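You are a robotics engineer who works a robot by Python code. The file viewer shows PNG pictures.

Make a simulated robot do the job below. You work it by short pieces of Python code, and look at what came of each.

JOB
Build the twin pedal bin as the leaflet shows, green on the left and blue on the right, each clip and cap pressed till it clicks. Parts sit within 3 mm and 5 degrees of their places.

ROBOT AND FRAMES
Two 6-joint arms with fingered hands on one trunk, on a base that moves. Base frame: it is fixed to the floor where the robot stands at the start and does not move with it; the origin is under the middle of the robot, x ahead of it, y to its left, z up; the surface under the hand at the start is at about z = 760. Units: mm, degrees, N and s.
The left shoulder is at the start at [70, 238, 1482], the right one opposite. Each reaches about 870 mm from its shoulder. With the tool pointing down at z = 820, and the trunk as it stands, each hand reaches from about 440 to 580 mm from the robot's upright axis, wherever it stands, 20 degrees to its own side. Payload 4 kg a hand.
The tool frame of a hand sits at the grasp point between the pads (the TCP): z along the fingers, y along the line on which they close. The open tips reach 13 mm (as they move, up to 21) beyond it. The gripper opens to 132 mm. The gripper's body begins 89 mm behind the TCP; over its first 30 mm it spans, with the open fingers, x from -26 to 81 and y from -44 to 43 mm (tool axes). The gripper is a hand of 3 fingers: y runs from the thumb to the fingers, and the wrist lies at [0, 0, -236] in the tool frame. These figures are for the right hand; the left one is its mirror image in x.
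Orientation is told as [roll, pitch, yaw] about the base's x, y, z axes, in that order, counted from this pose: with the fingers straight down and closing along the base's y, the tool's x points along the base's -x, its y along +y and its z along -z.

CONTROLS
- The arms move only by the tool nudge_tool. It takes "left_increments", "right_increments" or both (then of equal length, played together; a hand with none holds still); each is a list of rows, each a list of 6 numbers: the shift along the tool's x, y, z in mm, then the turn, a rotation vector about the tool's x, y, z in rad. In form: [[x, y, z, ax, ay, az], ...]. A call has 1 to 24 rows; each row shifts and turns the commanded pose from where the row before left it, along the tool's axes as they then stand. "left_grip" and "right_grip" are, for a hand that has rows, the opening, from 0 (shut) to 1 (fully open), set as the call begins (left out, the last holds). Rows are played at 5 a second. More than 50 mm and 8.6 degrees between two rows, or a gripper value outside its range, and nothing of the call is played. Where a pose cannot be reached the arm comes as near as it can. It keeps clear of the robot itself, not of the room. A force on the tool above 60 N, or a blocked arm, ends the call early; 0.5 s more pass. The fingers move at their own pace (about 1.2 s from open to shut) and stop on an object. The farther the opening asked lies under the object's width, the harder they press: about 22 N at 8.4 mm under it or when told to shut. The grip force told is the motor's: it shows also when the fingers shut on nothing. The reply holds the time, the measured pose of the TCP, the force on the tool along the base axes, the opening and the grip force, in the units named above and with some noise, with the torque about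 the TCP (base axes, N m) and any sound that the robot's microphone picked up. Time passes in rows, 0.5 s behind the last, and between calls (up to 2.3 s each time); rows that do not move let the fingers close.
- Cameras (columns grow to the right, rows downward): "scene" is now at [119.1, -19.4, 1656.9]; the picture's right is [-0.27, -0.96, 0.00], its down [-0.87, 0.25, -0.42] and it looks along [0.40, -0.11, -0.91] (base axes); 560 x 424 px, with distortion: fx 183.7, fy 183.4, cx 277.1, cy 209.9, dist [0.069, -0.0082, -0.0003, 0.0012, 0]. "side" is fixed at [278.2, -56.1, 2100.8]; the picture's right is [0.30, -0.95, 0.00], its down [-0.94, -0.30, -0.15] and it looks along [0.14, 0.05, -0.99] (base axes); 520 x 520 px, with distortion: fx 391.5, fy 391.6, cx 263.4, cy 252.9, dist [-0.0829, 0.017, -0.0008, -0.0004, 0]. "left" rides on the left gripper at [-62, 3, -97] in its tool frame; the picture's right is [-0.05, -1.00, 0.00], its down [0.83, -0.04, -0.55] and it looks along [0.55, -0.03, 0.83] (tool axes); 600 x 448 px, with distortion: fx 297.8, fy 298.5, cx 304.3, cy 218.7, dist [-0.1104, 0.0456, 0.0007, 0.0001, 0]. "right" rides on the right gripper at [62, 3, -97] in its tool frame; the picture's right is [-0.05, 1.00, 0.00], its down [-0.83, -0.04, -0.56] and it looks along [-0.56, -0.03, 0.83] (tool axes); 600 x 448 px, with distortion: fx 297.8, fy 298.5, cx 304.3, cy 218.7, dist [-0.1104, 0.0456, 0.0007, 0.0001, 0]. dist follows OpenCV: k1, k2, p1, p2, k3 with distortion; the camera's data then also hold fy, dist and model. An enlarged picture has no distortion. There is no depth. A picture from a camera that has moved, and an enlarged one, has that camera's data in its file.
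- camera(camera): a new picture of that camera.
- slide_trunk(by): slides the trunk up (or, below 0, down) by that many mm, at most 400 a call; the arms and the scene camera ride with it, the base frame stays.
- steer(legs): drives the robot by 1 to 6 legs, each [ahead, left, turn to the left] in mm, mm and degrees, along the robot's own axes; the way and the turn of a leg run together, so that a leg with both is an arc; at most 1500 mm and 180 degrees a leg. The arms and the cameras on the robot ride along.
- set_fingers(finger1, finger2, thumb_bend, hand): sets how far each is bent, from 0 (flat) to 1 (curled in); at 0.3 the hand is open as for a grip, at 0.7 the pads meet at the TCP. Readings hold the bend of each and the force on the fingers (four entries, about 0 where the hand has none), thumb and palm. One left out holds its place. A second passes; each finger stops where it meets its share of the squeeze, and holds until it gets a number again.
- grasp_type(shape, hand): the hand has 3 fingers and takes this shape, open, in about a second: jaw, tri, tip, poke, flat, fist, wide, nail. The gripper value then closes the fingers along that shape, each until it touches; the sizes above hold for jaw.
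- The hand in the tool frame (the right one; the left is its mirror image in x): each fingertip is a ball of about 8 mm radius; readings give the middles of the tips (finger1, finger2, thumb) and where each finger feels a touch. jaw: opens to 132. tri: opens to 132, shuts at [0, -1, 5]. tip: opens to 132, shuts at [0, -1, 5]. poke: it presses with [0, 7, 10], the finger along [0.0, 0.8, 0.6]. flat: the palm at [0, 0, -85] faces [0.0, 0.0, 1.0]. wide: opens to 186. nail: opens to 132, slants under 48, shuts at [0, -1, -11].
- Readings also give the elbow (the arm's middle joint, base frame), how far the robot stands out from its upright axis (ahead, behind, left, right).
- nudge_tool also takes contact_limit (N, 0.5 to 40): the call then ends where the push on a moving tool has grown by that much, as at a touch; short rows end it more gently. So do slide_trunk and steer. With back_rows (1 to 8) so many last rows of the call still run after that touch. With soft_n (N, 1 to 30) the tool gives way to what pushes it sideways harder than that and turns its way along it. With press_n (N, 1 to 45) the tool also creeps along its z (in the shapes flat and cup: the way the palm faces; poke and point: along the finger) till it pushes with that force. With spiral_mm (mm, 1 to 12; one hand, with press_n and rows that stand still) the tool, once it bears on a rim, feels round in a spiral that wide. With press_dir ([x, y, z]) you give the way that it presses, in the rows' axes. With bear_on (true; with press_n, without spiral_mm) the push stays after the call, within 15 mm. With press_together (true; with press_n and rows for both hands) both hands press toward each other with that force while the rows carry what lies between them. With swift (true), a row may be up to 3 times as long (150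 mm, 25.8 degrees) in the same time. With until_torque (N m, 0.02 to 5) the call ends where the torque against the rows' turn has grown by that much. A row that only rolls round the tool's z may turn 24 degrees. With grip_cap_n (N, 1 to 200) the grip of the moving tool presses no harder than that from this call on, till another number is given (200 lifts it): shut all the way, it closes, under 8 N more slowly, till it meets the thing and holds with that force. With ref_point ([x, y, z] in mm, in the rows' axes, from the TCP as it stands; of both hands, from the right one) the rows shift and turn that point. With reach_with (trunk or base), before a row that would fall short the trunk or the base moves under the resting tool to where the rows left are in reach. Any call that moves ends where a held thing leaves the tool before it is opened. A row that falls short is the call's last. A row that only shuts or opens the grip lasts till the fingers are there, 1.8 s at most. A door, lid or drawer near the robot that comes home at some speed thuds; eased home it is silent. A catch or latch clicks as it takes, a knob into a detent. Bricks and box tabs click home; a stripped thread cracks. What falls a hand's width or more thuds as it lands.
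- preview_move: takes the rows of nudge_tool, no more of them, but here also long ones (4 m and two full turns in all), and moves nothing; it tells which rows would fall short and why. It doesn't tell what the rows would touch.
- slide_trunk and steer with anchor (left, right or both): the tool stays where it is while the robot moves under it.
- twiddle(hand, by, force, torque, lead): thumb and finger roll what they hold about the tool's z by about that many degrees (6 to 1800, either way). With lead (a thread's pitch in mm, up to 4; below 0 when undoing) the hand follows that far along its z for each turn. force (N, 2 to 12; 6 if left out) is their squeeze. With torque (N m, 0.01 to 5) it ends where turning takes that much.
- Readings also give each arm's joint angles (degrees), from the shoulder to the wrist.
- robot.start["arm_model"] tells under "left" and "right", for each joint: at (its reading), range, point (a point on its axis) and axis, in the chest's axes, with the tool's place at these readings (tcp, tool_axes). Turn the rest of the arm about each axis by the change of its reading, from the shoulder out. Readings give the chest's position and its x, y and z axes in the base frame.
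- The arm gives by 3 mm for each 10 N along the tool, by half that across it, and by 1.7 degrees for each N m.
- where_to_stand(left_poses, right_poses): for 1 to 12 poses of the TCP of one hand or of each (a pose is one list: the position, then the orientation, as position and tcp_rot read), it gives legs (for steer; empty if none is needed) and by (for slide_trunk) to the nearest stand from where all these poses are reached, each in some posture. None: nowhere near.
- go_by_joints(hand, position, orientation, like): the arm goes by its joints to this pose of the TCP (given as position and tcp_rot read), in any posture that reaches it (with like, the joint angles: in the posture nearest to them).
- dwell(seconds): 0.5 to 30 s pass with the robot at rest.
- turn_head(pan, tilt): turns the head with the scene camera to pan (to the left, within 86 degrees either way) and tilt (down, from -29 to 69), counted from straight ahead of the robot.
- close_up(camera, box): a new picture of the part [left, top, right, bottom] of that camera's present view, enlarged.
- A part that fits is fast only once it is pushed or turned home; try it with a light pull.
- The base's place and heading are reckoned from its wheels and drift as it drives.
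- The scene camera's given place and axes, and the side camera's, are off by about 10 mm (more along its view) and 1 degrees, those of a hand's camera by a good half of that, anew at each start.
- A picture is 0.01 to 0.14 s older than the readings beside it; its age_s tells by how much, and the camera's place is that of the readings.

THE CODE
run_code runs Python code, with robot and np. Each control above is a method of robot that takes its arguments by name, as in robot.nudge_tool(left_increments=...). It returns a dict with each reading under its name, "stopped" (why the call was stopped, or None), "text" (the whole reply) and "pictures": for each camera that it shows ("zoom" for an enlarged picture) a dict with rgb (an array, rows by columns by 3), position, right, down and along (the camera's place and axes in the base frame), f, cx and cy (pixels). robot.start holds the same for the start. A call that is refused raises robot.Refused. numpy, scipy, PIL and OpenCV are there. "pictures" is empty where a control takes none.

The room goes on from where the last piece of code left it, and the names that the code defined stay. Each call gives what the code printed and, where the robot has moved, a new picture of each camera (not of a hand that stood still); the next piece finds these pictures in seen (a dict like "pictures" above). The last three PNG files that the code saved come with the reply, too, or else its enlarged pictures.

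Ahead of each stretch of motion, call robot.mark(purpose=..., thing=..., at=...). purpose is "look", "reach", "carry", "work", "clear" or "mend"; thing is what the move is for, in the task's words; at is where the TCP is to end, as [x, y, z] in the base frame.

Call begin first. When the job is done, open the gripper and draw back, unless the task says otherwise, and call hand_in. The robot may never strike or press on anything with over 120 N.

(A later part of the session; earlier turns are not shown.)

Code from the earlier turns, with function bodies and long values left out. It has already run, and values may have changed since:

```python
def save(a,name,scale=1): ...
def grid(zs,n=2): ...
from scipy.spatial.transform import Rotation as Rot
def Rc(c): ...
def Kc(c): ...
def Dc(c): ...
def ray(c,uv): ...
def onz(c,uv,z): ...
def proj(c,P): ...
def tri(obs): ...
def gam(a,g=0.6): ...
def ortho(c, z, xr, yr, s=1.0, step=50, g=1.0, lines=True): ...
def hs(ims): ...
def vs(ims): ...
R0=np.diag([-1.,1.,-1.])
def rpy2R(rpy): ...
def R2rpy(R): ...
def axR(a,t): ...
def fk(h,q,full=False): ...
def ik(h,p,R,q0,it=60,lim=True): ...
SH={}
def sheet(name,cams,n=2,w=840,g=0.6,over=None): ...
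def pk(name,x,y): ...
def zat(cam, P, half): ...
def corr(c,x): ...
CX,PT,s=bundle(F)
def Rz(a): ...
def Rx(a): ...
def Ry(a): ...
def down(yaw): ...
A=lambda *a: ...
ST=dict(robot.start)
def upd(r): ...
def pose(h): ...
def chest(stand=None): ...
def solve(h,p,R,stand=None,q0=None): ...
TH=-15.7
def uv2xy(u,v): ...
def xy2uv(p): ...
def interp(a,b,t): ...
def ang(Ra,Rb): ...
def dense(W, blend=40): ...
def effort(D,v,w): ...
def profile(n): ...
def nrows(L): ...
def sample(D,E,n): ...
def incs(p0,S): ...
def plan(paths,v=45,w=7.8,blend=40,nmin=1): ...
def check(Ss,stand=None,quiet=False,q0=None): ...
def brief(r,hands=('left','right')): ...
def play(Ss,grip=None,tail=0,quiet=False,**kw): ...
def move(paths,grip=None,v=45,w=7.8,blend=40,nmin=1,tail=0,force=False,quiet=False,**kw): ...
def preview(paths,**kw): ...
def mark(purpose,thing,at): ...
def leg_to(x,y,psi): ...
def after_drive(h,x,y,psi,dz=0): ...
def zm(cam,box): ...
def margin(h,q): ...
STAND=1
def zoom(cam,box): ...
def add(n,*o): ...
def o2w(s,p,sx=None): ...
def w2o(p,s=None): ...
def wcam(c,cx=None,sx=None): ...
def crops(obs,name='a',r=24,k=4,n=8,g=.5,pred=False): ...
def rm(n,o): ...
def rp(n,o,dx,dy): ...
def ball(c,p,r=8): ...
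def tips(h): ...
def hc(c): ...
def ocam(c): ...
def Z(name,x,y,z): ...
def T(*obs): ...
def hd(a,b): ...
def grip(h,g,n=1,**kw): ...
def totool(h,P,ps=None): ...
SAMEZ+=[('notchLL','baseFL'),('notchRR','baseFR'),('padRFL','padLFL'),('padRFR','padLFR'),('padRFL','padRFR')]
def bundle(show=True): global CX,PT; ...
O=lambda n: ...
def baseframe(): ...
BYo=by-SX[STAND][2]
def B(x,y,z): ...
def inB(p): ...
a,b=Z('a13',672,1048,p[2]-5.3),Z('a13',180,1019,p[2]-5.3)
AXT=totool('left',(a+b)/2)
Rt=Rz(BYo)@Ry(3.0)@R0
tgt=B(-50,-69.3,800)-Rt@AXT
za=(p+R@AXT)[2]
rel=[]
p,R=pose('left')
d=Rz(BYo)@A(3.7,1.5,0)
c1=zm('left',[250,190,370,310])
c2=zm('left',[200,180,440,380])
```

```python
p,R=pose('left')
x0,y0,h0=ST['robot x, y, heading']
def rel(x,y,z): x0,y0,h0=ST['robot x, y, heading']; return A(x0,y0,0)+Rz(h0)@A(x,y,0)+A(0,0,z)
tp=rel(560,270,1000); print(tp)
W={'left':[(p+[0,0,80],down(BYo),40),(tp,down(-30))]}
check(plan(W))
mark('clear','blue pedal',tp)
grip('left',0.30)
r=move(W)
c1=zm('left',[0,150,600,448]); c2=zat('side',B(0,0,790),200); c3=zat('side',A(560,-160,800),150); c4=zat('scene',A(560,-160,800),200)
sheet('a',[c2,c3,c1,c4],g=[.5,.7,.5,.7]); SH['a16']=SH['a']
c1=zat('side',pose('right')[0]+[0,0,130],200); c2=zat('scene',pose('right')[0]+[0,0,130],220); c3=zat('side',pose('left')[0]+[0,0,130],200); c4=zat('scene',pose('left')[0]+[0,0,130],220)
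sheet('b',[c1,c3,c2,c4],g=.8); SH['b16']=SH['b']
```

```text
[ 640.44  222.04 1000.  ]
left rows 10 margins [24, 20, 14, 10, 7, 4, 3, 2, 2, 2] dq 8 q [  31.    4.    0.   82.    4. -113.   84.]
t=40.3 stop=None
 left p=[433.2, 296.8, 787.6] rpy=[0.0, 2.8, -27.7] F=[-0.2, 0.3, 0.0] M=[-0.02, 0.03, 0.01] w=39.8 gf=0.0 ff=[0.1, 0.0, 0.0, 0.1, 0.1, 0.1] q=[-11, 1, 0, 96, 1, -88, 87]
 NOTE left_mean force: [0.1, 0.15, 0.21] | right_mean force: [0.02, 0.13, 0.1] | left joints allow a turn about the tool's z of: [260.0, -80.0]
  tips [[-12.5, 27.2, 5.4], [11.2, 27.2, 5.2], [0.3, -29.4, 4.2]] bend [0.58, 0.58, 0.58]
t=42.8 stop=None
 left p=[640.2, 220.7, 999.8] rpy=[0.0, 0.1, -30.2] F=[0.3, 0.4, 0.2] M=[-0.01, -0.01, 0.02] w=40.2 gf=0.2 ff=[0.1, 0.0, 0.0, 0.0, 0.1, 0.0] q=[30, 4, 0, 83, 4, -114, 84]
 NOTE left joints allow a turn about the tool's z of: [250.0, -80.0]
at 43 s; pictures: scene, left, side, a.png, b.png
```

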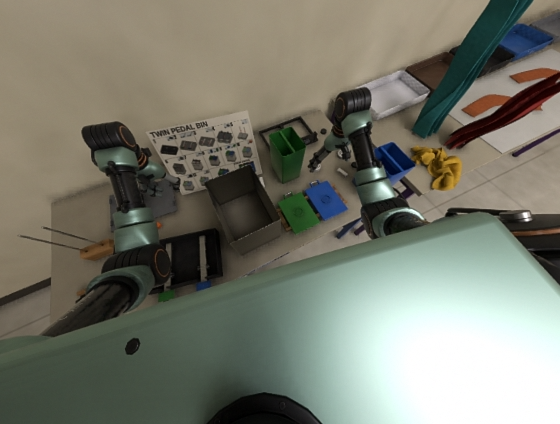

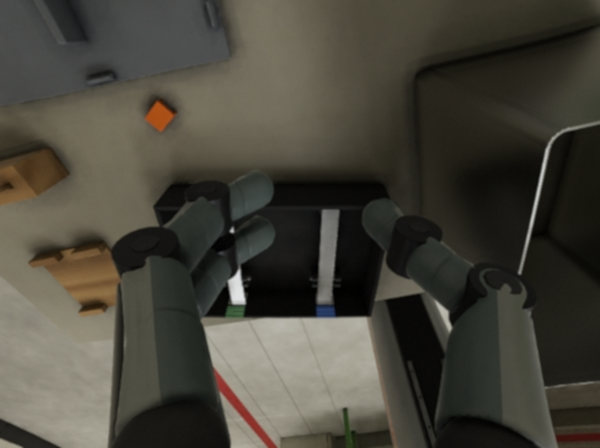

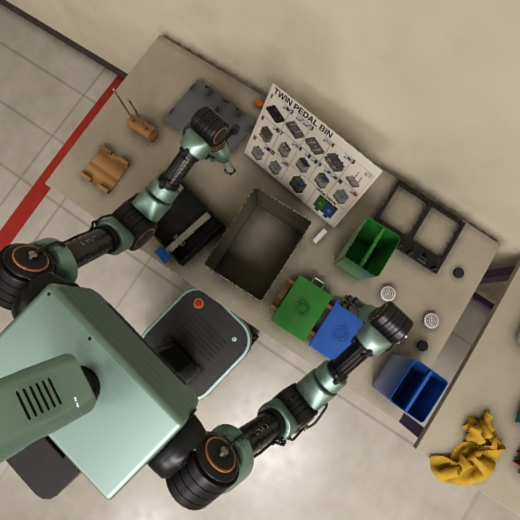

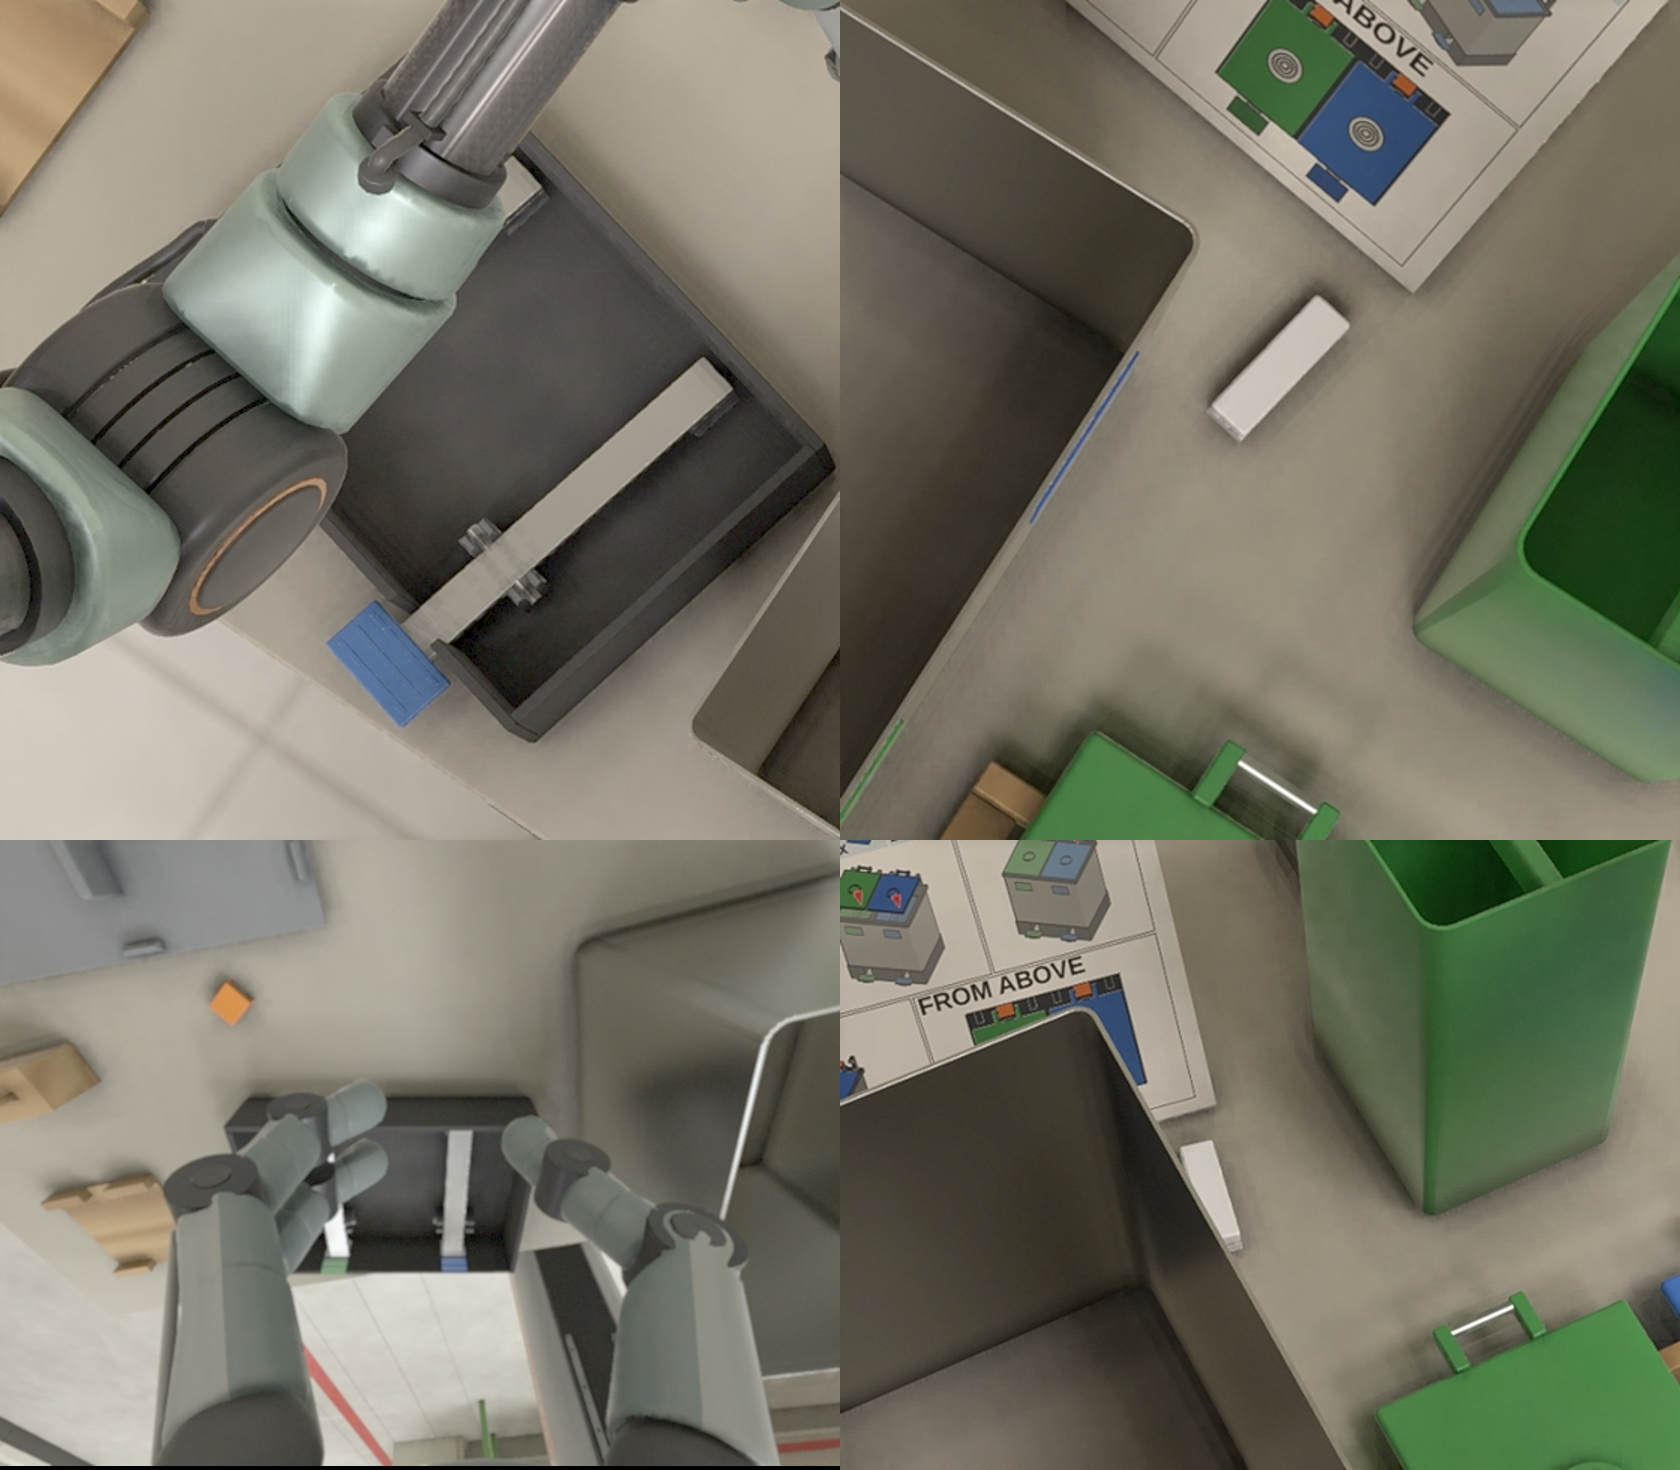

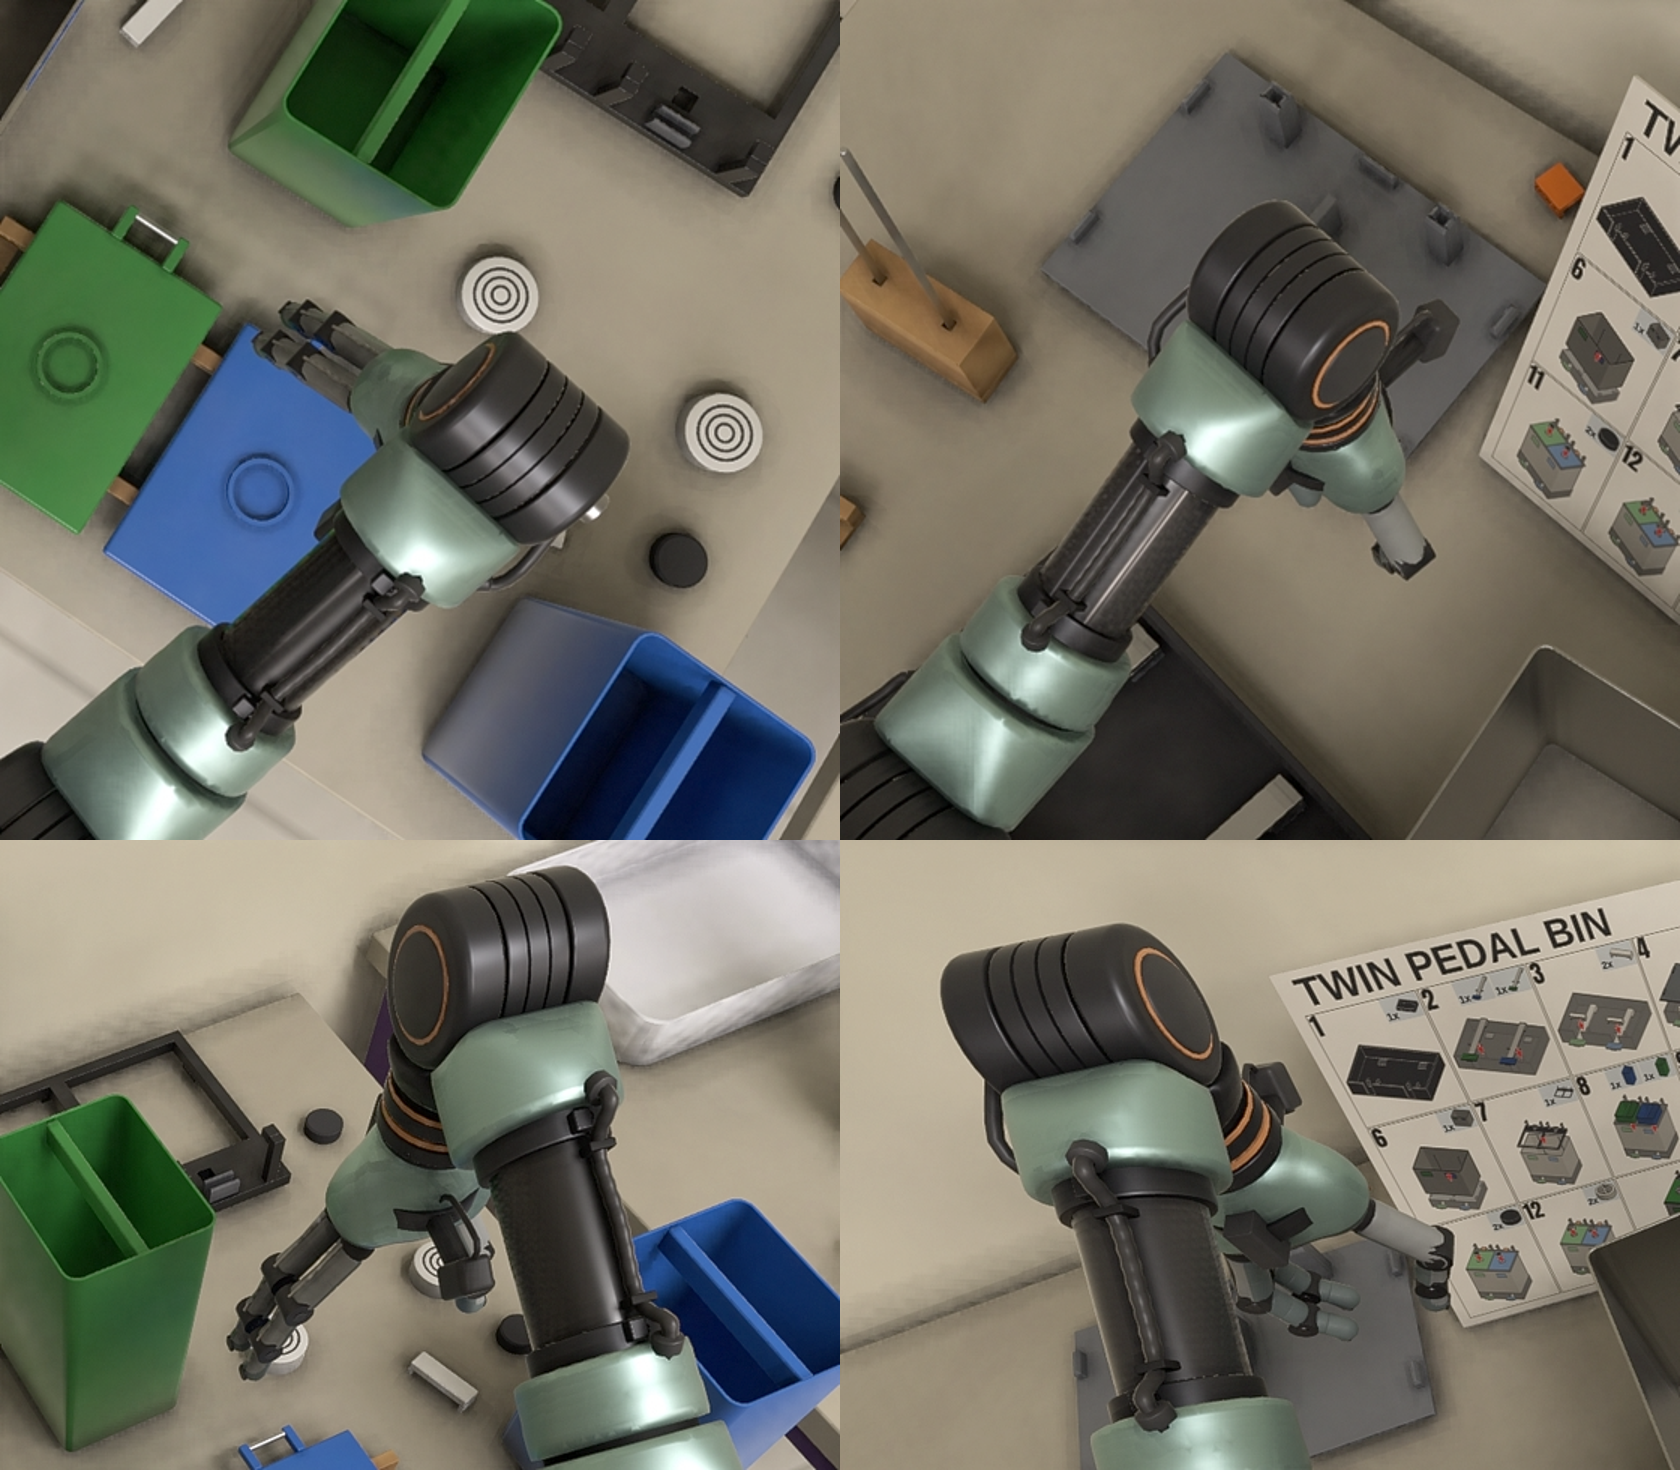

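```python
def ZW(name,x,y,z):
    c,uv=pk(name,x,y); return onz(wcam(c),uv,z)
def TW(*obs): return tri([(wcam(pk(*o)[0]),pk(*o)[1]) for o in obs])
for n in ('shBL','shBR','shFL','shFR','wc1a','wc1b','wc1c','wc1d','leafBR','leafb','leafg','ghand','cap1','cap2','filt1','gring','bring'): print(n,PT[n],xy2uv(PT[n]))
print('clip1 side',[ZW('a16',*q,775) for q in ((1317,295),(1350,324),(1241,433),(1210,404))])
print('clip2 right',[ZW('b2',*q,775) for q in ((194,112),(232,87),(366,228),(328,251))])
print('clip2 tri',TW(('b2',194,112),('b16',464,1406)),TW(('b2',366,228),('b16',408,1366)),TW(('b2',328,251),('b16',422,1352)))
print('gb NL top',TW(('b16',285,105),('a16',1430,928),('a1',1087,358)),'NR',TW(('b16',452,208),('a1',1250,355),('a1',503,940)),'FR',TW(('b16',561,18),('a1',1234,203),('a1',448,1256)),'FL',TW(('a1',215,222),('a1',1078,203),('a1',663,1290)))
print('gb NL bottom',ZW('a16',1415,635,760))
print('bb',[ZW('b16',*q,980) for q in ((645,632),(814,752))],ZW('b16',424,755,760),ZW('b16',524,598,760),ZW('b16',678,560,768))
c=zm('side',[240,75,400,235]); c2=zm('scene',[135,105,275,210]); c3=zm('scene',[300,130,480,265]); c4=zm('side',[360,320,470,460])
sheet('a',[c,c4,c2,c3],g=.8); SH['a17']=SH['a']
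```

```text
shBL [608.8   85.8  967.94] [562.87 247.34]
shBR [ 560.22 -100.88  968.22] [566.62  54.48]
shFL [344.41 154.59 969.97] [289.73 242.02]
shFR [294.95 -32.97 967.65] [292.87  48.07]
wc1a [ 601.19 -158.7   770.87] [621.71   9.9 ]
wc1b [ 594.54 -172.86  772.42] [619.14  -5.53]
wc1c [ 543.19 -147.51  774.66] [562.84   4.98]
wc1d [ 549.4  -133.41  772.32] [565.01  20.24]
leafBR [ 615.68 -192.25  763.17] [644.73 -18.47]
leafb [ 655.8  -154.7   804.08] [673.2   28.53]
leafg [ 670.77 -119.47  801.82] [678.08  66.5 ]
ghand [ 478.92 -278.96  972.13] [ 536.53 -138.95]
cap1 [ 453.35 -432.25  773.68] [ 553.4  -293.44]
cap2 [ 411.49 -599.31  773.73] [ 558.31 -465.6 ]
filt1 [ 600.61 -655.51  760.84] [ 755.58 -468.53]
gring [ 317.67 -166.1   793.49] [350.76 -73.94]
bring [ 276.62 -311.04  793.49] [ 350.47 -224.58]
clip1 side [array([ 600.04, -157.52,  775.  ]), array([ 593.46, -172.17,  775.  ]), array([ 542.35, -146.21,  775.  ]), array([ 549.07, -132.29,  775.  ])]
clip2 right [array([ 304.93, -513.07,  775.  ]), array([ 304.79, -497.28,  775.  ]), array([ 359.98, -494.62,  775.  ]), array([ 360.34, -511.15,  775.  ])]
clip2 tri (array([ 308.13, -523.98,  748.12]), [6.949170752677742, 6.949170752677594]) (array([ 364.35, -503.98,  759.41]), [1.166260259317409, 1.1662602593173519]) (array([ 358.77, -503.94,  784.43]), [0.7604059947390794, 0.7604059947390783])
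gb NL top (array([ 494.53, -223.56,  974.34]), [1.1196195544912138, 0.6632034503462004, 1.7553210389008729]) NR (array([ 465.93, -332.82,  973.12]), [1.8454826886508002, 1.0092133092366422, 1.0575391559025589]) FR (array([ 592.92, -366.32,  974.33]), [2.957822581279036, 3.8666745867462655, 0.9449509941672439]) FL (array([ 620.68, -257.13,  975.13]), [2.3727018614168087, 1.7118616876498183, 1.2932783062899649])
gb NL bottom [ 493.59 -229.89  760.  ]
bb [array([ 270.89, -500.22,  980.  ]), array([ 237.64, -606.07,  980.  ])] [ 146.06 -470.06  760.  ] [ 265.02 -505.74  760.  ] [ 321.32 -594.15  768.  ]
at 43 s; pictures: a.png
```

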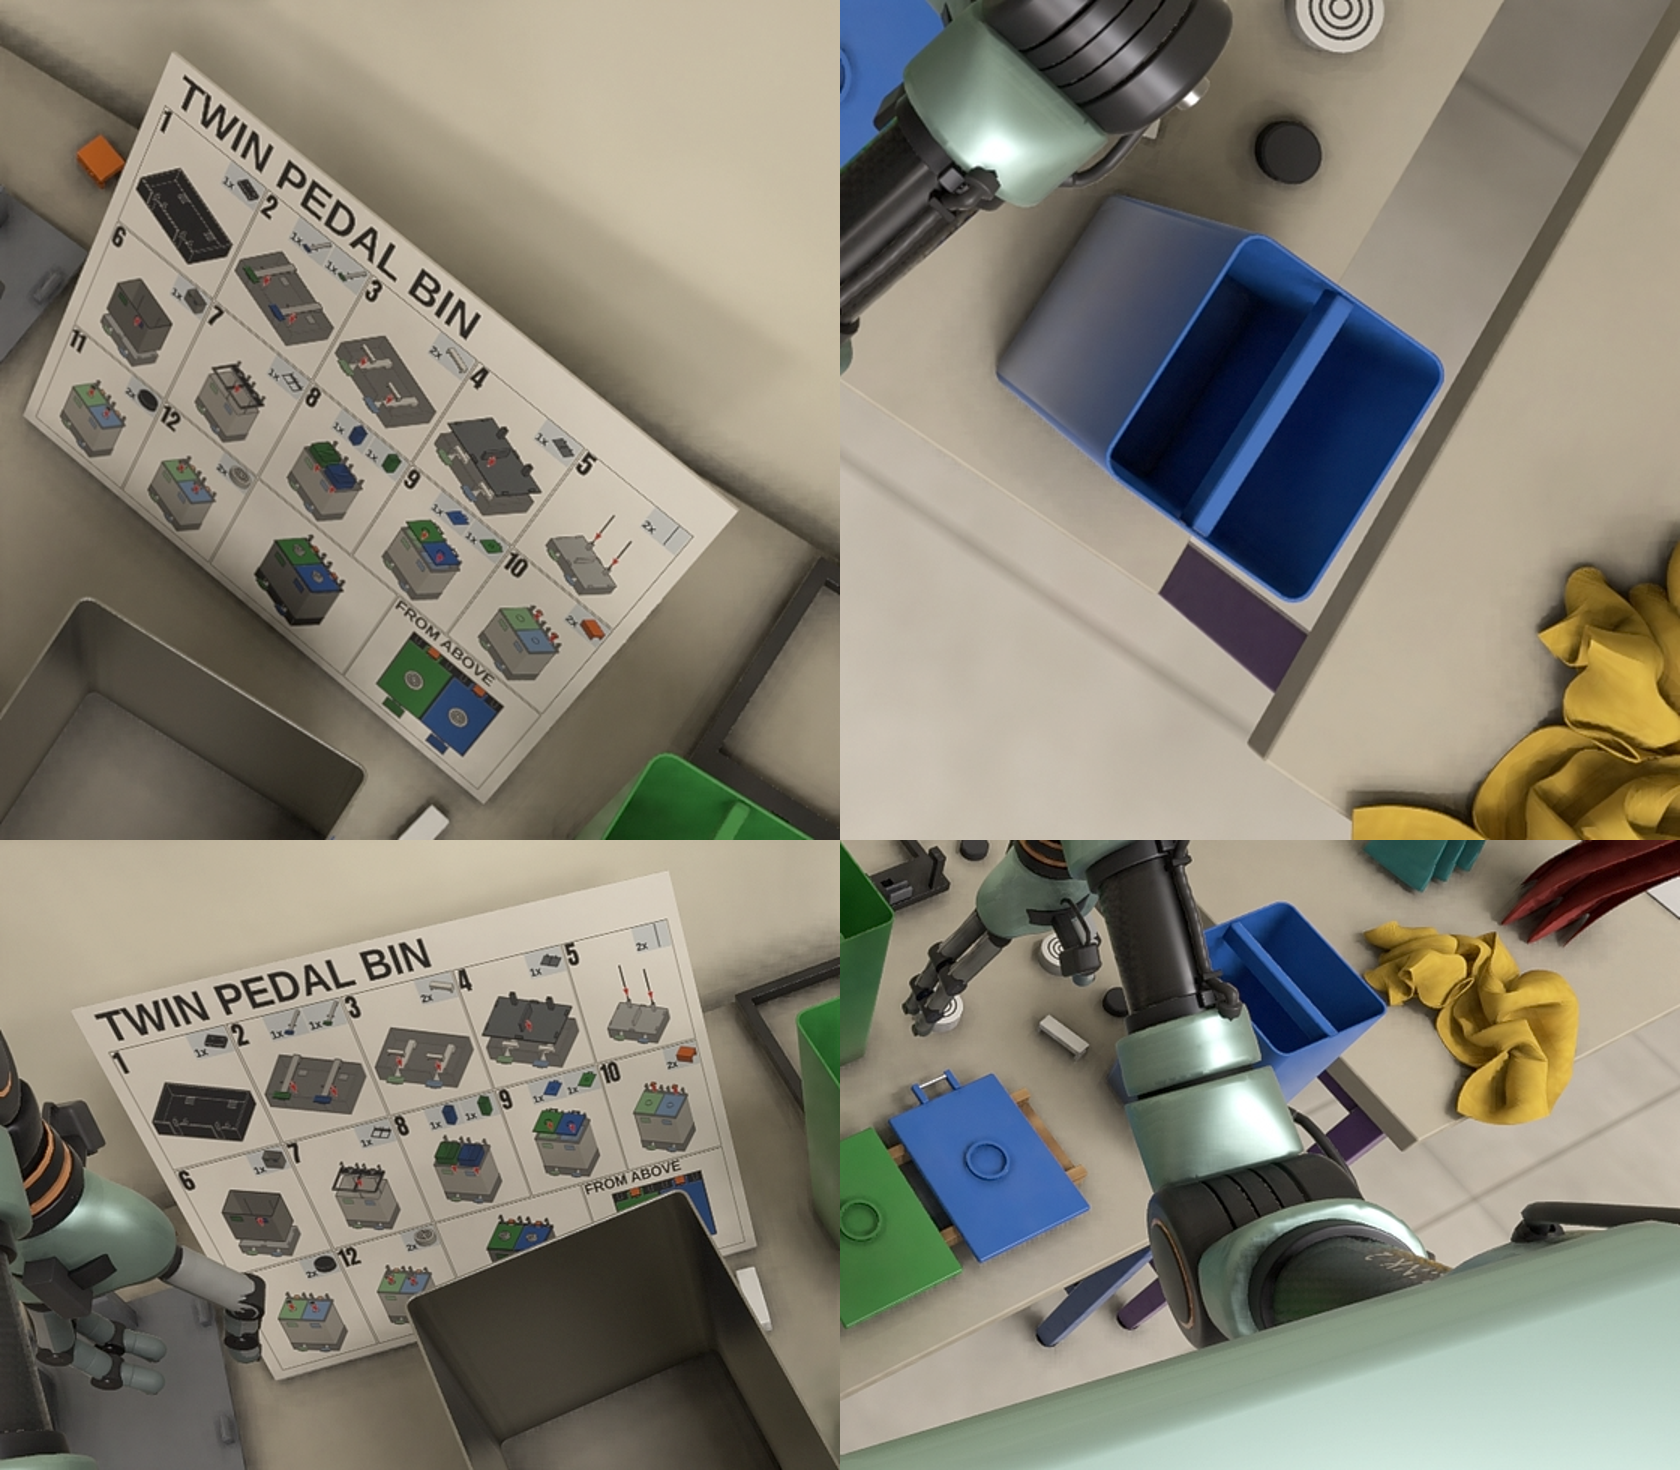

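```python
c1=zm('side',[470,215,520,265]); c2=zm('scene',[295,95,345,133]); c3=zm('side',[140,15,190,65]); c4=zm('scene',[30,180,80,218])
sheet('b',[c1,c3,c2,c4],g=1.0,w=600); SH['b17']=SH['b']
add('leafTL',('a17',174,58),('a17',72,1009)); add('leafTR',('a17',738,512),('a17',667,873)); add('leafBL',('a17',25,414),('a17',273,1380)); add('leafBR',('a17',483,802),('a17',756,1248))
add('t2',('a17',1267,758),('a17',1420,1143)); add('bring',('a17',987,1158),('b16',258,487)); add('gring',('a17',860,1221),('b16',68,363)); rm('bring',('a1',80,784))
add('filt1',('a2',1611,750),('b16',322,1122))
SAMEZ+=[('leafTL','leafTR'),('leafBL','leafBR'),('shBL','shBR'),('shBL','shFL'),('shFL','shFR')]
bundle()
for n in ('leafTL','leafTR','leafBL','leafBR','t2','filt1','cap1','gring','frFarR','wc1a','wc1c'): print(n,PT[n],xy2uv(PT[n]))
print('leg',xy2uv(ZW('a17',1043,1340,0)),xy2uv(ZW('a17',1125,1322,0)))
```

```text
side [-4.98 -4.14  4.62 -0.8  -0.35 -0.63] +- [2.95 3.52 3.09 0.16 0.12 0.13]
scene [ 7.45 -2.39 -3.12 -0.04 -0.48  0.28] +- [1.89 3.09 2.71 0.15 0.13 0.12]
left [-4.38 -1.56 -9.22 -0.23  0.23  0.48] +- [0.58 2.21 2.37 0.15 0.1  0.12]
right [ 6.26 -2.17  8.21  0.28  0.01  0.35] +- [1.95 2.61 2.76 0.17 0.21 0.16]
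stand 1 [ 1.4  -6.23 -1.02] rms 0.76 pose noise max [0.38 0.3  0.44 0.05 0.05 0.07]
 outlier ('baseBR', ('a0', 1606, 379)) [ 1.64 -3.73]
 outlier ('baseBR', ('b2', 1611, 844)) [-1.1   3.14]
 outlier ('baseFL', ('a3', 898, 1225)) [0.04 4.67]
 outlier ('bring', ('b16', 258, 487)) [2.15 3.41]
leafTL [ 914.34  131.85 1022.92] [844.55 374.35]
leafTR [ 751.98 -250.99 1022.78] [791.84 -38.14]
leafBL [780.45 192.91 763.02] [699.13 396.91]
leafBR [ 614.85 -192.28  763.  ] [643.94 -18.73]
t2 [  -4.6  -659.97  791.33] [ 174.16 -636.59]
filt1 [ 598.22 -652.21  769.07] [ 752.39 -466.  ]
cap1 [ 452.29 -432.02  775.48] [ 552.32 -293.52]
gring [ 316.17 -165.38  797.81] [349.13 -73.66]
frFarR [ 773.4  -629.27  777.53] [ 914.83 -396.51]
wc1a [ 600.38 -158.93  770.96] [620.99   9.47]
wc1c [ 542.42 -147.73  774.77] [562.16   4.56]
leg [ 258.61 -502.85] [ 220.06 -661.27]
at 43 s; pictures: b.png
```

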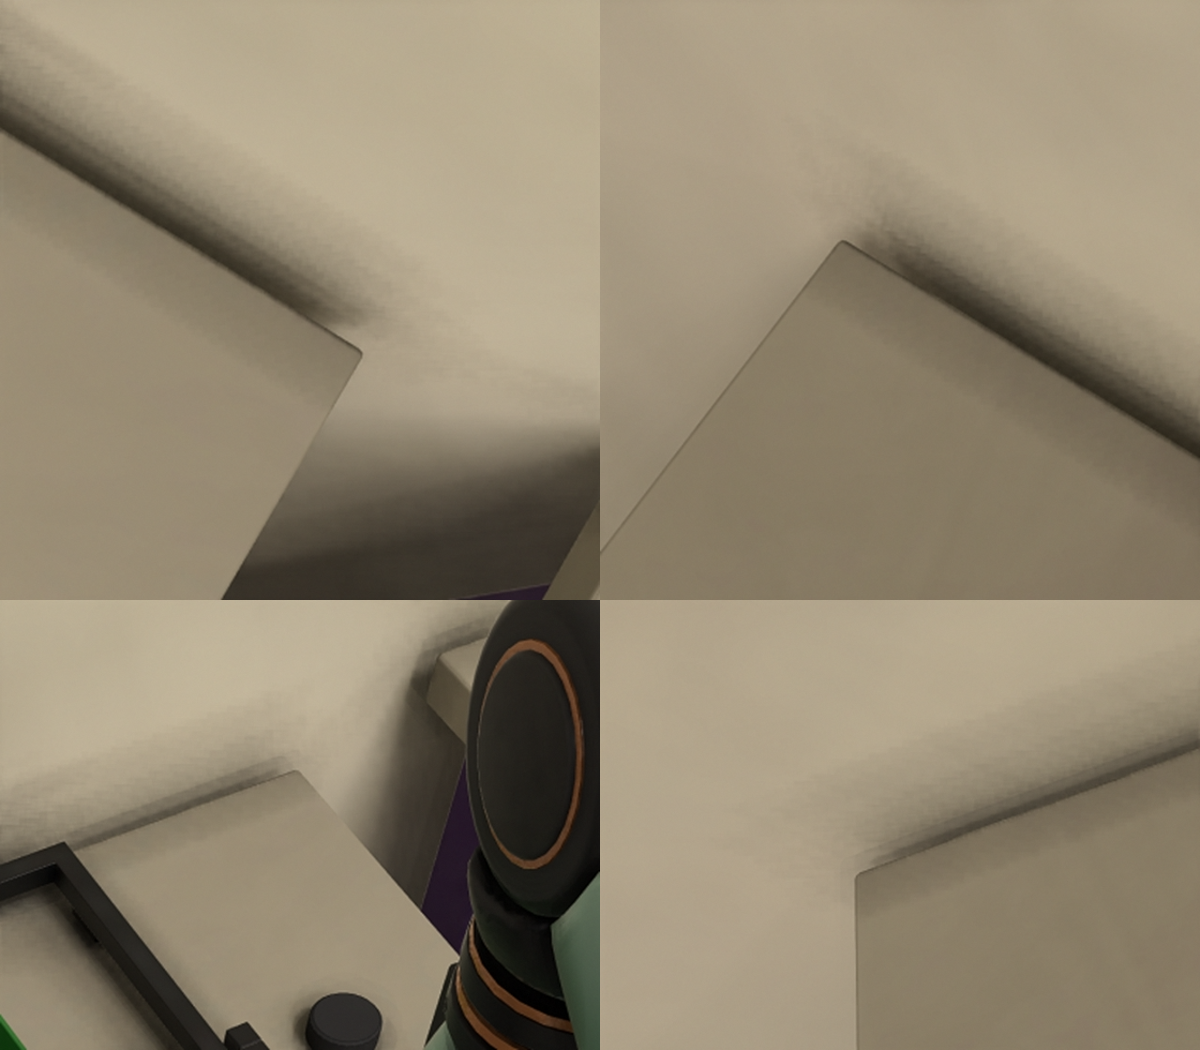

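```python
add('tabR',('b17',364,352),('b17',299,769)); add('tabL',('b17',843,238),('b17',855,875))
SAMEZ+=[('tabR','baseBRb'),('tabL','baseBRb')]
bundle()
for n in ('tabR','tabL','filt1','cap1','gring','frFarR','wc1a','wc1c','shBR'): print(n,PT[n],xy2uv(PT[n]))
bc,by=baseframe()
OB={}
def box(n,c,size,yaw=0,R=None): OB[n]=(np.array(c,float),np.array(size,float)/2,Rz(yaw) if R is None else R)
def zbox(n,x,y,lx,ly,yaw,z1,z0=760): box(n,(x,y,(z0+z1)/2),(lx,ly,z1-z0),yaw)
sc_=np.mean([PT[n] for n in ('shBL','shBR','shFL','shFR')],0); print(sc_)
zbox('shell',sc_[0],sc_[1],279,198,-14.6,970)
zbox('gb',542,-295,138,120,-14.8,976); zbox('bb',191,-536,138,120,-17,978)
a,b,c,d=[PT[n] for n in ('leafBL','leafBR','leafTL','leafTR')]
e1=(a-b+c-d); e1/=np.linalg.norm(e1); e2=(c-a+d-b); e2-=e1*(e1@e2); e2/=np.linalg.norm(e2); e3=np.cross(e1,e2); e3*=np.sign(e3[0])
box('leaf',(a+b+c+d)/4+e3*4,(np.linalg.norm(a-b),np.linalg.norm(c-a),8),R=np.array([e1,e2,e3]).T)
for n in ('rodL','rodR'): zbox(n,PT[n][0],PT[n][1],8,8,0,1027)
zbox('block',739,560,40,100,TH,821)
zbox('bin',bc[0],bc[1],198,279,by,818)
zbox('lids',296,-238,200,350,TH,800)
zbox('frame',707,-465,212,280,-15,780)
box('wall',np.r_[uv2xy(1000,200),1000],(100,4000,2000),TH); box('table',np.r_[uv2xy(570,190),730],(740,1480,60),TH)
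box('table2',np.r_[uv2xy(560,-1136),760],(780,1000,62),TH)
def hand_spheres(h,w):
    s=1 if h=='right' else -1; yt=w/2+8; S=[]
    for x,sg in ((12,1),(-12,1),(0,-1)):
        pip=min(yt*0.45+42,75); dip=yt+14*(1-w/150)
        pts=[A(x,sg*yt,5),A(x,sg*dip,-9),A(x,sg*pip,-38),A(x,sg*33,-92)]
        S.append((*pts[0],8.5,0))
        for a,b in zip(pts,pts[1:]):
            for t in (0.34,0.67,1): S.append((*(a+(b-a)*t),11,1))
    for y in (-18,0,18):
        for z in (-112,-132): S.append((0,y,z,28,2))
    for z in (-100,-120): S+=[(s*64,3,z,19,2),(s*42,3,z-8,18,2),(-s*45,3,z-5,17,2)] if h=='left' else [(s*64,3,z,19,2),(s*42,3,z-8,18,2)]
    for z in (-160,-190): S.append((0,0,z,36,2))
    return np.array(S)
def arm_spheres(h,p,R,q,stand=None,w=40):
    cp,cR=chest(stand); _,_,pts,axs=fk(h,q,True); P=pts@cR.T+cp; ax=axs@cR.T
    S=hand_spheres(h,w); S[:,:3]=S[:,:3]@R.T+p; L=[S]
    wr=p+R@A(0,0,-236)
    L.append([(*(wr+ax[4]*t),43,3) for t in (-16,0,16)])
    L.append([(*(wr+(P[3]-wr)*t),r,4) for t,r in ((.28,48),(.45,38),(.6,38),(.75,40),(.95,50),(1.15,58))])
    L.append([(*(P[2]+ax[2]*t),58,5) for t in (-15,15)]); L.append([(*(P[2]+(P[1]-P[2])*t),52,5) for t in (.25,.5,.75)])
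    return np.vstack(L)
def clear(S,skip=(),world=False,minpart=0):
    P=S[:,:3] if world else np.array([o2w(STAND,x) for x in S[:,:3]]); out={}
    for n,(c,hf,R) in OB.items():
        if n in skip: continue
        d=np.abs((P-c)@R)-hf; dist=np.linalg.norm(np.maximum(d,0),axis=1)+np.minimum(d.max(1),0)-S[:,3]
        dist[S[:,4]<minpart]=999
        i=dist.argmin(); out[n]=(round(float(dist[i])),int(S[i,4]))
    return sorted(out.items(),key=lambda x:x[1][0])[:3]
C1=A(571,-152,776); Y1=-26.0; C2=A(333,-504,776); Y2=2.3
def seed(h,stand,p,R):
    best=None
    for j7 in (0,120,-120):
        q,e=solve(h,p,R,stand,[10,10,0,70,10,-80,j7])
        if e<1 and (best is None or margin(h,q)>margin(h,best)): best=q
    return best
for (u,v,psi,z) in ((60,-240,-15.7,1400),(60,-240,-15.7,1350),(80,-240,-15.7,1420),(80,-200,-25,1420),(100,-240,-15.7,1450),(100,-200,-15.7,1450)):
    st=(*uv2xy(u,v),psi,z); print('stand',u,v,psi,z)
    for h,p,yaw in (('left',C1,Y1),('left',C1,Y1-180),('right',C2,Y2),('right',C2,Y2-180)):
        q=seed(h,st,p,down(yaw))
        if q is None: print('  ',h,yaw,'no'); continue
        print('  ',h,yaw,np.round(q),clear(arm_spheres(h,p,down(yaw),q,st,34),skip=('table',),world=True))
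```

```text
side [-4.99 -3.85  4.54 -0.78 -0.35 -0.65] +- [2.92 3.35 3.06 0.15 0.12 0.12]
scene [ 8.   -2.08 -3.09  0.01 -0.52  0.27] +- [1.81 3.01 2.65 0.14 0.13 0.12]
left [-4.41 -1.42 -9.47 -0.2   0.24  0.47] +- [0.58 2.2  2.35 0.15 0.1  0.12]
right [ 6.59 -1.9   7.87  0.25 -0.    0.33] +- [1.92 2.59 2.71 0.17 0.21 0.16]
stand 1 [ 1.42 -6.2  -1.02] rms 0.75 pose noise max [0.38 0.29 0.45 0.05 0.05 0.07]
 outlier ('baseBR', ('a0', 1606, 379)) [ 1.58 -3.77]
 outlier ('baseBR', ('b2', 1611, 844)) [-1.1  3.1]
 outlier ('baseFL', ('a3', 898, 1225)) [-0.03  4.58]
 outlier ('bring', ('b16', 258, 487)) [2.17 3.34]
tabR [ 746.11 -778.96  760.04] [ 929.06 -548.  ]
tabL [1138.36  659.48  760.04] [917.43 942.92]
filt1 [ 598.26 -651.36  770.9 ] [ 752.19 -465.17]
cap1 [ 452.55 -431.8   776.25] [ 552.51 -293.23]
gring [ 316.43 -165.32  799.  ] [349.36 -73.53]
frFarR [ 773.54 -628.87  778.46] [ 914.85 -396.09]
wc1a [ 600.66 -158.89  771.29] [621.25   9.58]
wc1c [ 542.7  -147.7   775.07] [562.42   4.66]
shBR [ 559.74 -100.83  968.75] [566.14  54.39]
[451.64  26.55 968.76]
stand 60 -240 -15.7 1400
   left -26.0 [ 24.   1.   0.  51.   1. -75.  79.] [('shell', (6, 1)), ('gb', (22, 1)), ('leaf', (30, 2))]
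   left -206.0 [  24.    1.    0.   51.    1.  -75. -101.] [('shell', (8, 2)), ('gb', (20, 1)), ('leaf', (38, 1))]
   right 2.3 [  -3.  -12.    0.   84.  -12.  -82. -107.] [('bb', (-23, 2)), ('lids', (11, 1)), ('gb', (153, 1))]
   right -177.7 [ -3. -12.   0.  84. -12. -82.  73.] [('bb', (-4, 4)), ('lids', (14, 1)), ('gb', (157, 3))]
stand 60 -240 -15.7 1350
   left -26.0 [ 21.   1.   0.  65.   1. -86.  79.] [('shell', (6, 1)), ('gb', (22, 1)), ('leaf', (30, 2))]
   left -206.0 [  21.    1.    0.   65.    1.  -86. -101.] [('shell', (8, 2)), ('gb', (20, 1)), ('leaf', (38, 1))]
   right 2.3 [  -4.  -14.    0.   95.  -14.  -90. -109.] [('bb', (-23, 2)), ('lids', (11, 1)), ('gb', (153, 1))]
   right -177.7 [ -4. -14.   0.  95. -14. -90.  71.] [('bb', (-14, 4)), ('lids', (14, 1)), ('gb', (156, 3))]
stand 80 -240 -15.7 1420
   left -26.0 [ 21.   1.   0.  52.   1. -73.  79.] [('shell', (6, 1)), ('gb', (22, 1)), ('leaf', (30, 2))]
   left -206.0 [  21.    1.    0.   52.    1.  -73. -101.] [('shell', (8, 2)), ('gb', (20, 1)), ('leaf', (38, 1))]
   right 2.3 [  -6.  -12.    0.   83.  -12.  -78. -107.] [('bb', (-23, 2)), ('lids', (11, 1)), ('gb', (153, 1))]
   right -177.7 [ -6. -12.   0.  83. -12. -78.  73.] [('bb', (-1, 4)), ('lids', (14, 1)), ('gb', (157, 3))]
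stand 80 -200 -25 1420
   left -26.0 [ 12.   6.   0.  64.   6. -76.  86.] [('shell', (6, 1)), ('gb', (22, 1)), ('leaf', (30, 2))]
   left -206.0 [ 12.   6.   0.  64.   6. -76. -94.] [('shell', (8, 2)), ('gb', (20, 1)), ('leaf', (38, 1))]
   right 2.3 [  -0.  -14.    0.   77.  -15.  -77. -114.] [('bb', (-23, 2)), ('lids', (11, 1)), ('gb', (153, 1))]
   right -177.7 [ -0. -14.   0.  77. -15. -77.  66.] [('bb', (2, 4)), ('lids', (14, 1)), ('gb', (156, 3))]
stand 100 -240 -15.7 1450
   left -26.0 [ 19.   1.   0.  48.   1. -68.  79.] [('shell', (6, 1)), ('gb', (22, 1)), ('leaf', (30, 2))]
   left -206.0 [  19.    1.    0.   48.    1.  -68. -101.] [('shell', (8, 2)), ('gb', (20, 1)), ('leaf', (38, 1))]
   right 2.3 [  -7.  -11.    0.   79.  -12.  -73. -106.] [('bb', (-23, 2)), ('lids', (11, 1)), ('gb', (153, 1))]
   right -177.7 [ -7. -11.   0.  79. -12. -73.  74.] [('bb', (5, 4)), ('lids', (14, 1)), ('gb', (157, 3))]
stand 100 -200 -15.7 1450
   left -26.0 [ 20.  -3.   0.  48.  -3. -68.  82.] [('shell', (6, 1)), ('gb', (22, 1)), ('leaf', (30, 2))]
   left -206.0 [ 20.  -3.   0.  48.  -3. -68. -98.] [('shell', (8, 2)), ('gb', (20, 1)), ('leaf', (38, 1))]
   right 2.3 [  -7.   -6.    0.   81.   -6.  -73. -107.] [('bb', (-23, 2)), ('lids', (11, 1)), ('gb', (153, 1))]
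   right -177.7 [ -7.  -6.   0.  81.  -6. -73.  73.] [('bb', (4, 4)), ('lids', (14, 1)), ('gb', (157, 3))]
at 43 s; pictures: none, as the robot has not moved
```

```python
def onplane(c,uv,p0,n):
    d=ray(c,uv); return c['position']+d*((np.array(p0)-c['position'])@n)/(d@n)
c=ocam(dict(seen['left'],cam='left',stand=STAND)); p,R=pose('left')
for nm,uv,x in (('thumb pip',(503,288),-11),('thumb dip',(423,227),-9),('f pip',(147,240),-23),('f dip',(208,190),-21)):
    print(nm,totool('left',onplane(c,uv,p+R@A(x,0,0),R[:,0])))
def arm_spheres(h,p,R,q,stand=None,w=40):
    cp,cR=chest(stand); _,_,pts,axs=fk(h,q,True); P=pts@cR.T+cp; ax=axs@cR.T
    S=hand_spheres(h,w); S[:,:3]=S[:,:3]@R.T+p; L=[S]
    wr=p+R@A(0,0,-236)
    L.append([(*(wr+ax[4]*t),38,3) for t in (-16,0,16)])
    L.append([(*(wr+(P[3]-wr)*t),r,4) for t,r in ((.18,41),(.3,36),(.45,28),(.6,28),(.75,30),(.92,42),(1.15,50))])
    L.append([(*(P[2]+ax[2]*t),52,5) for t in (-15,15)]); L.append([(*(P[2]+(P[1]-P[2])*t),45,5) for t in (.25,.5,.75)])
    return np.vstack(L)
for (u,v,psi,z) in ((100,-190,-15.7,1450),(80,-190,-15.7,1430),(100,-150,-20,1450)):
    st=(*uv2xy(u,v),psi,z); print('stand',u,v,psi,z)
    for h,p,R in (('left',C1,down(Y1)),('left',C1,Rz(Y1)@Rx(3)@R0),('right',C2,down(Y2-180)),('left',C1+[0,0,230],Rz(Y1)@Rx(3)@R0),('right',C2+[0,0,230],down(Y2-180))):
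        q=seed(h,st,p,R)
        if q is None: print('  ',h,'no'); continue
        print('  ',h,np.round(q),clear(arm_spheres(h,p,R,q,st,30),skip=('table',),world=True))
def BW(x,y,z): return A(bc[0],bc[1],0)+Rz(by)@A(x,y,0)+A(0,0,z)
for d,z in ((470,1450),(500,1450),(530,1400),(560,1400),(520,1450)):
    s=BW(-d,0,0); st=(s[0],s[1],by,z); print('central',d,z,xy2uv(s))
    for h,p,R in (('left',BW(-50,70,799),down(by-90)),('left',BW(-50,70,860),down(by-90)),('right',BW(-50,-70,799),down(by-90)),('right',BW(-50,-70,860),down(by-90))):
        q=seed(h,st,p,R)
        if q is None: print('  ',h,'no'); continue
        print('  ',h,np.round(q),clear(arm_spheres(h,p,R,q,st,30),skip=('table','bin'),world=True))
```

```text
thumb pip [-11.   -49.71 -50.01]
thumb dip [ -9.   -37.22 -18.04]
f pip [-23.    47.13 -48.33]
f dip [-21.    39.74 -18.11]
stand 100 -190 -15.7 1450
   left [ 20.  -4.   0.  48.  -4. -68.  83.] [('shell', (6, 1)), ('gb', (23, 1)), ('leaf', (30, 2))]
   left [ 19.  -6.   0.  48.  -9. -67.  85.] [('shell', (6, 1)), ('gb', (21, 1)), ('leaf', (30, 2))]
   right [ -8.  -4.   0.  81.  -4. -74.  73.] [('bb', (10, 4)), ('lids', (14, 1)), ('gb', (161, 2))]
   left [  15.  -10.    0.   97.  -14. -111.   77.] [('shell', (31, 0)), ('gb', (53, 1)), ('leaf', (143, 2))]
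   right no
stand 80 -190 -15.7 1430
   left [ 22.  -4.   0.  48.  -4. -70.  83.] [('shell', (6, 1)), ('gb', (23, 1)), ('leaf', (30, 2))]
   left [ 22.  -6.   0.  48.  -9. -70.  85.] [('shell', (6, 1)), ('gb', (21, 1)), ('leaf', (30, 2))]
   right [ -5.  -4.   0.  83.  -4. -77.  73.] [('bb', (7, 4)), ('lids', (14, 1)), ('gb', (161, 2))]
   left [  19.  -10.    0.   94.  -13. -113.   78.] [('shell', (31, 0)), ('gb', (53, 1)), ('leaf', (143, 2))]
   right no
stand 100 -150 -20 1450
   left [ 17.  -5.   0.  52.  -5. -69.  87.] [('shell', (6, 1)), ('gb', (23, 1)), ('leaf', (30, 2))]
   left [ 16.  -6.   0.  52. -10. -69.  89.] [('shell', (6, 1)), ('gb', (21, 1)), ('leaf', (30, 2))]
   right [ -4.  -2.   0.  78.  -2. -74.  68.] [('bb', (10, 4)), ('lids', (14, 1)), ('gb', (161, 3))]
   left [  13.  -11.    0.   99.  -15. -112.   81.] [('shell', (31, 0)), ('gb', (53, 1)), ('leaf', (143, 2))]
   right no
central 470 1450 [-88.62 558.68]
   left [  5. -21.   0.  66. -22. -73.   9.] [('shell', (206, 2)), ('block', (206, 1)), ('rodR', (236, 2))]
   left no
   right [  5. -20.   0.  66. -21. -73.   8.] [('shell', (113, 3)), ('block', (308, 2)), ('rodR', (330, 2))]
   right no
central 500 1450 [-117.86  565.39]
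   left [ 12. -19.   0.  58. -20. -72.  11.] [('shell', (206, 2)), ('block', (206, 1)), ('rodR', (236, 2))]
   left [  8. -23.   0.  74. -23. -83.   6.] [('shell', (206, 2)), ('block', (219, 1)), ('rodR', (236, 2))]
   right [ 12. -19.   0.  58. -19. -72.  10.] [('shell', (113, 3)), ('block', (308, 2)), ('rodR', (330, 2))]
   right [  7. -22.   0.  74. -22. -83.   6.] [('shell', (117, 1)), ('block', (327, 2)), ('rodR', (330, 2))]
central 530 1400 [-147.1  572.1]
   left [ 15. -20.   0.  64. -20. -80.   9.] [('shell', (206, 2)), ('block', (206, 1)), ('rodR', (236, 2))]
   left no
   right [ 14. -20.   0.  64. -20. -80.   9.] [('shell', (113, 3)), ('block', (308, 2)), ('rodR', (330, 2))]
   right no
central 560 1400 [-176.34  578.82]
   left [ 22. -19.   0.  54. -18. -78.  11.] [('shell', (206, 2)), ('block', (206, 1)), ('rodR', (236, 2))]
   left [ 19. -22.   0.  69. -20. -89.   8.] [('shell', (206, 2)), ('block', (219, 1)), ('rodR', (236, 2))]
   right [ 22. -18.   0.  55. -17. -78.  11.] [('shell', (113, 3)), ('block', (308, 2)), ('rodR', (330, 2))]
   right [ 19. -21.   0.  69. -20. -90.   7.] [('shell', (117, 1)), ('block', (327, 2)), ('rodR', (330, 2))]
central 520 1450 [-137.36  569.87]
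   left [ 17. -18.   0.  52. -19. -70.  12.] [('shell', (206, 2)), ('block', (206, 1)), ('rodR', (236, 2))]
   left [ 12. -22.   0.  69. -21. -82.   8.] [('shell', (206, 2)), ('block', (219, 1)), ('rodR', (236, 2))]
   right [ 16. -18.   0.  52. -18. -71.  11.] [('shell', (113, 3)), ('block', (308, 2)), ('rodR', (330, 2))]
   right [ 12. -21.   0.  70. -21. -83.   7.] [('shell', (117, 1)), ('block', (327, 2)), ('rodR', (330, 2))]
at 43 s; pictures: none, as the robot has not moved
```

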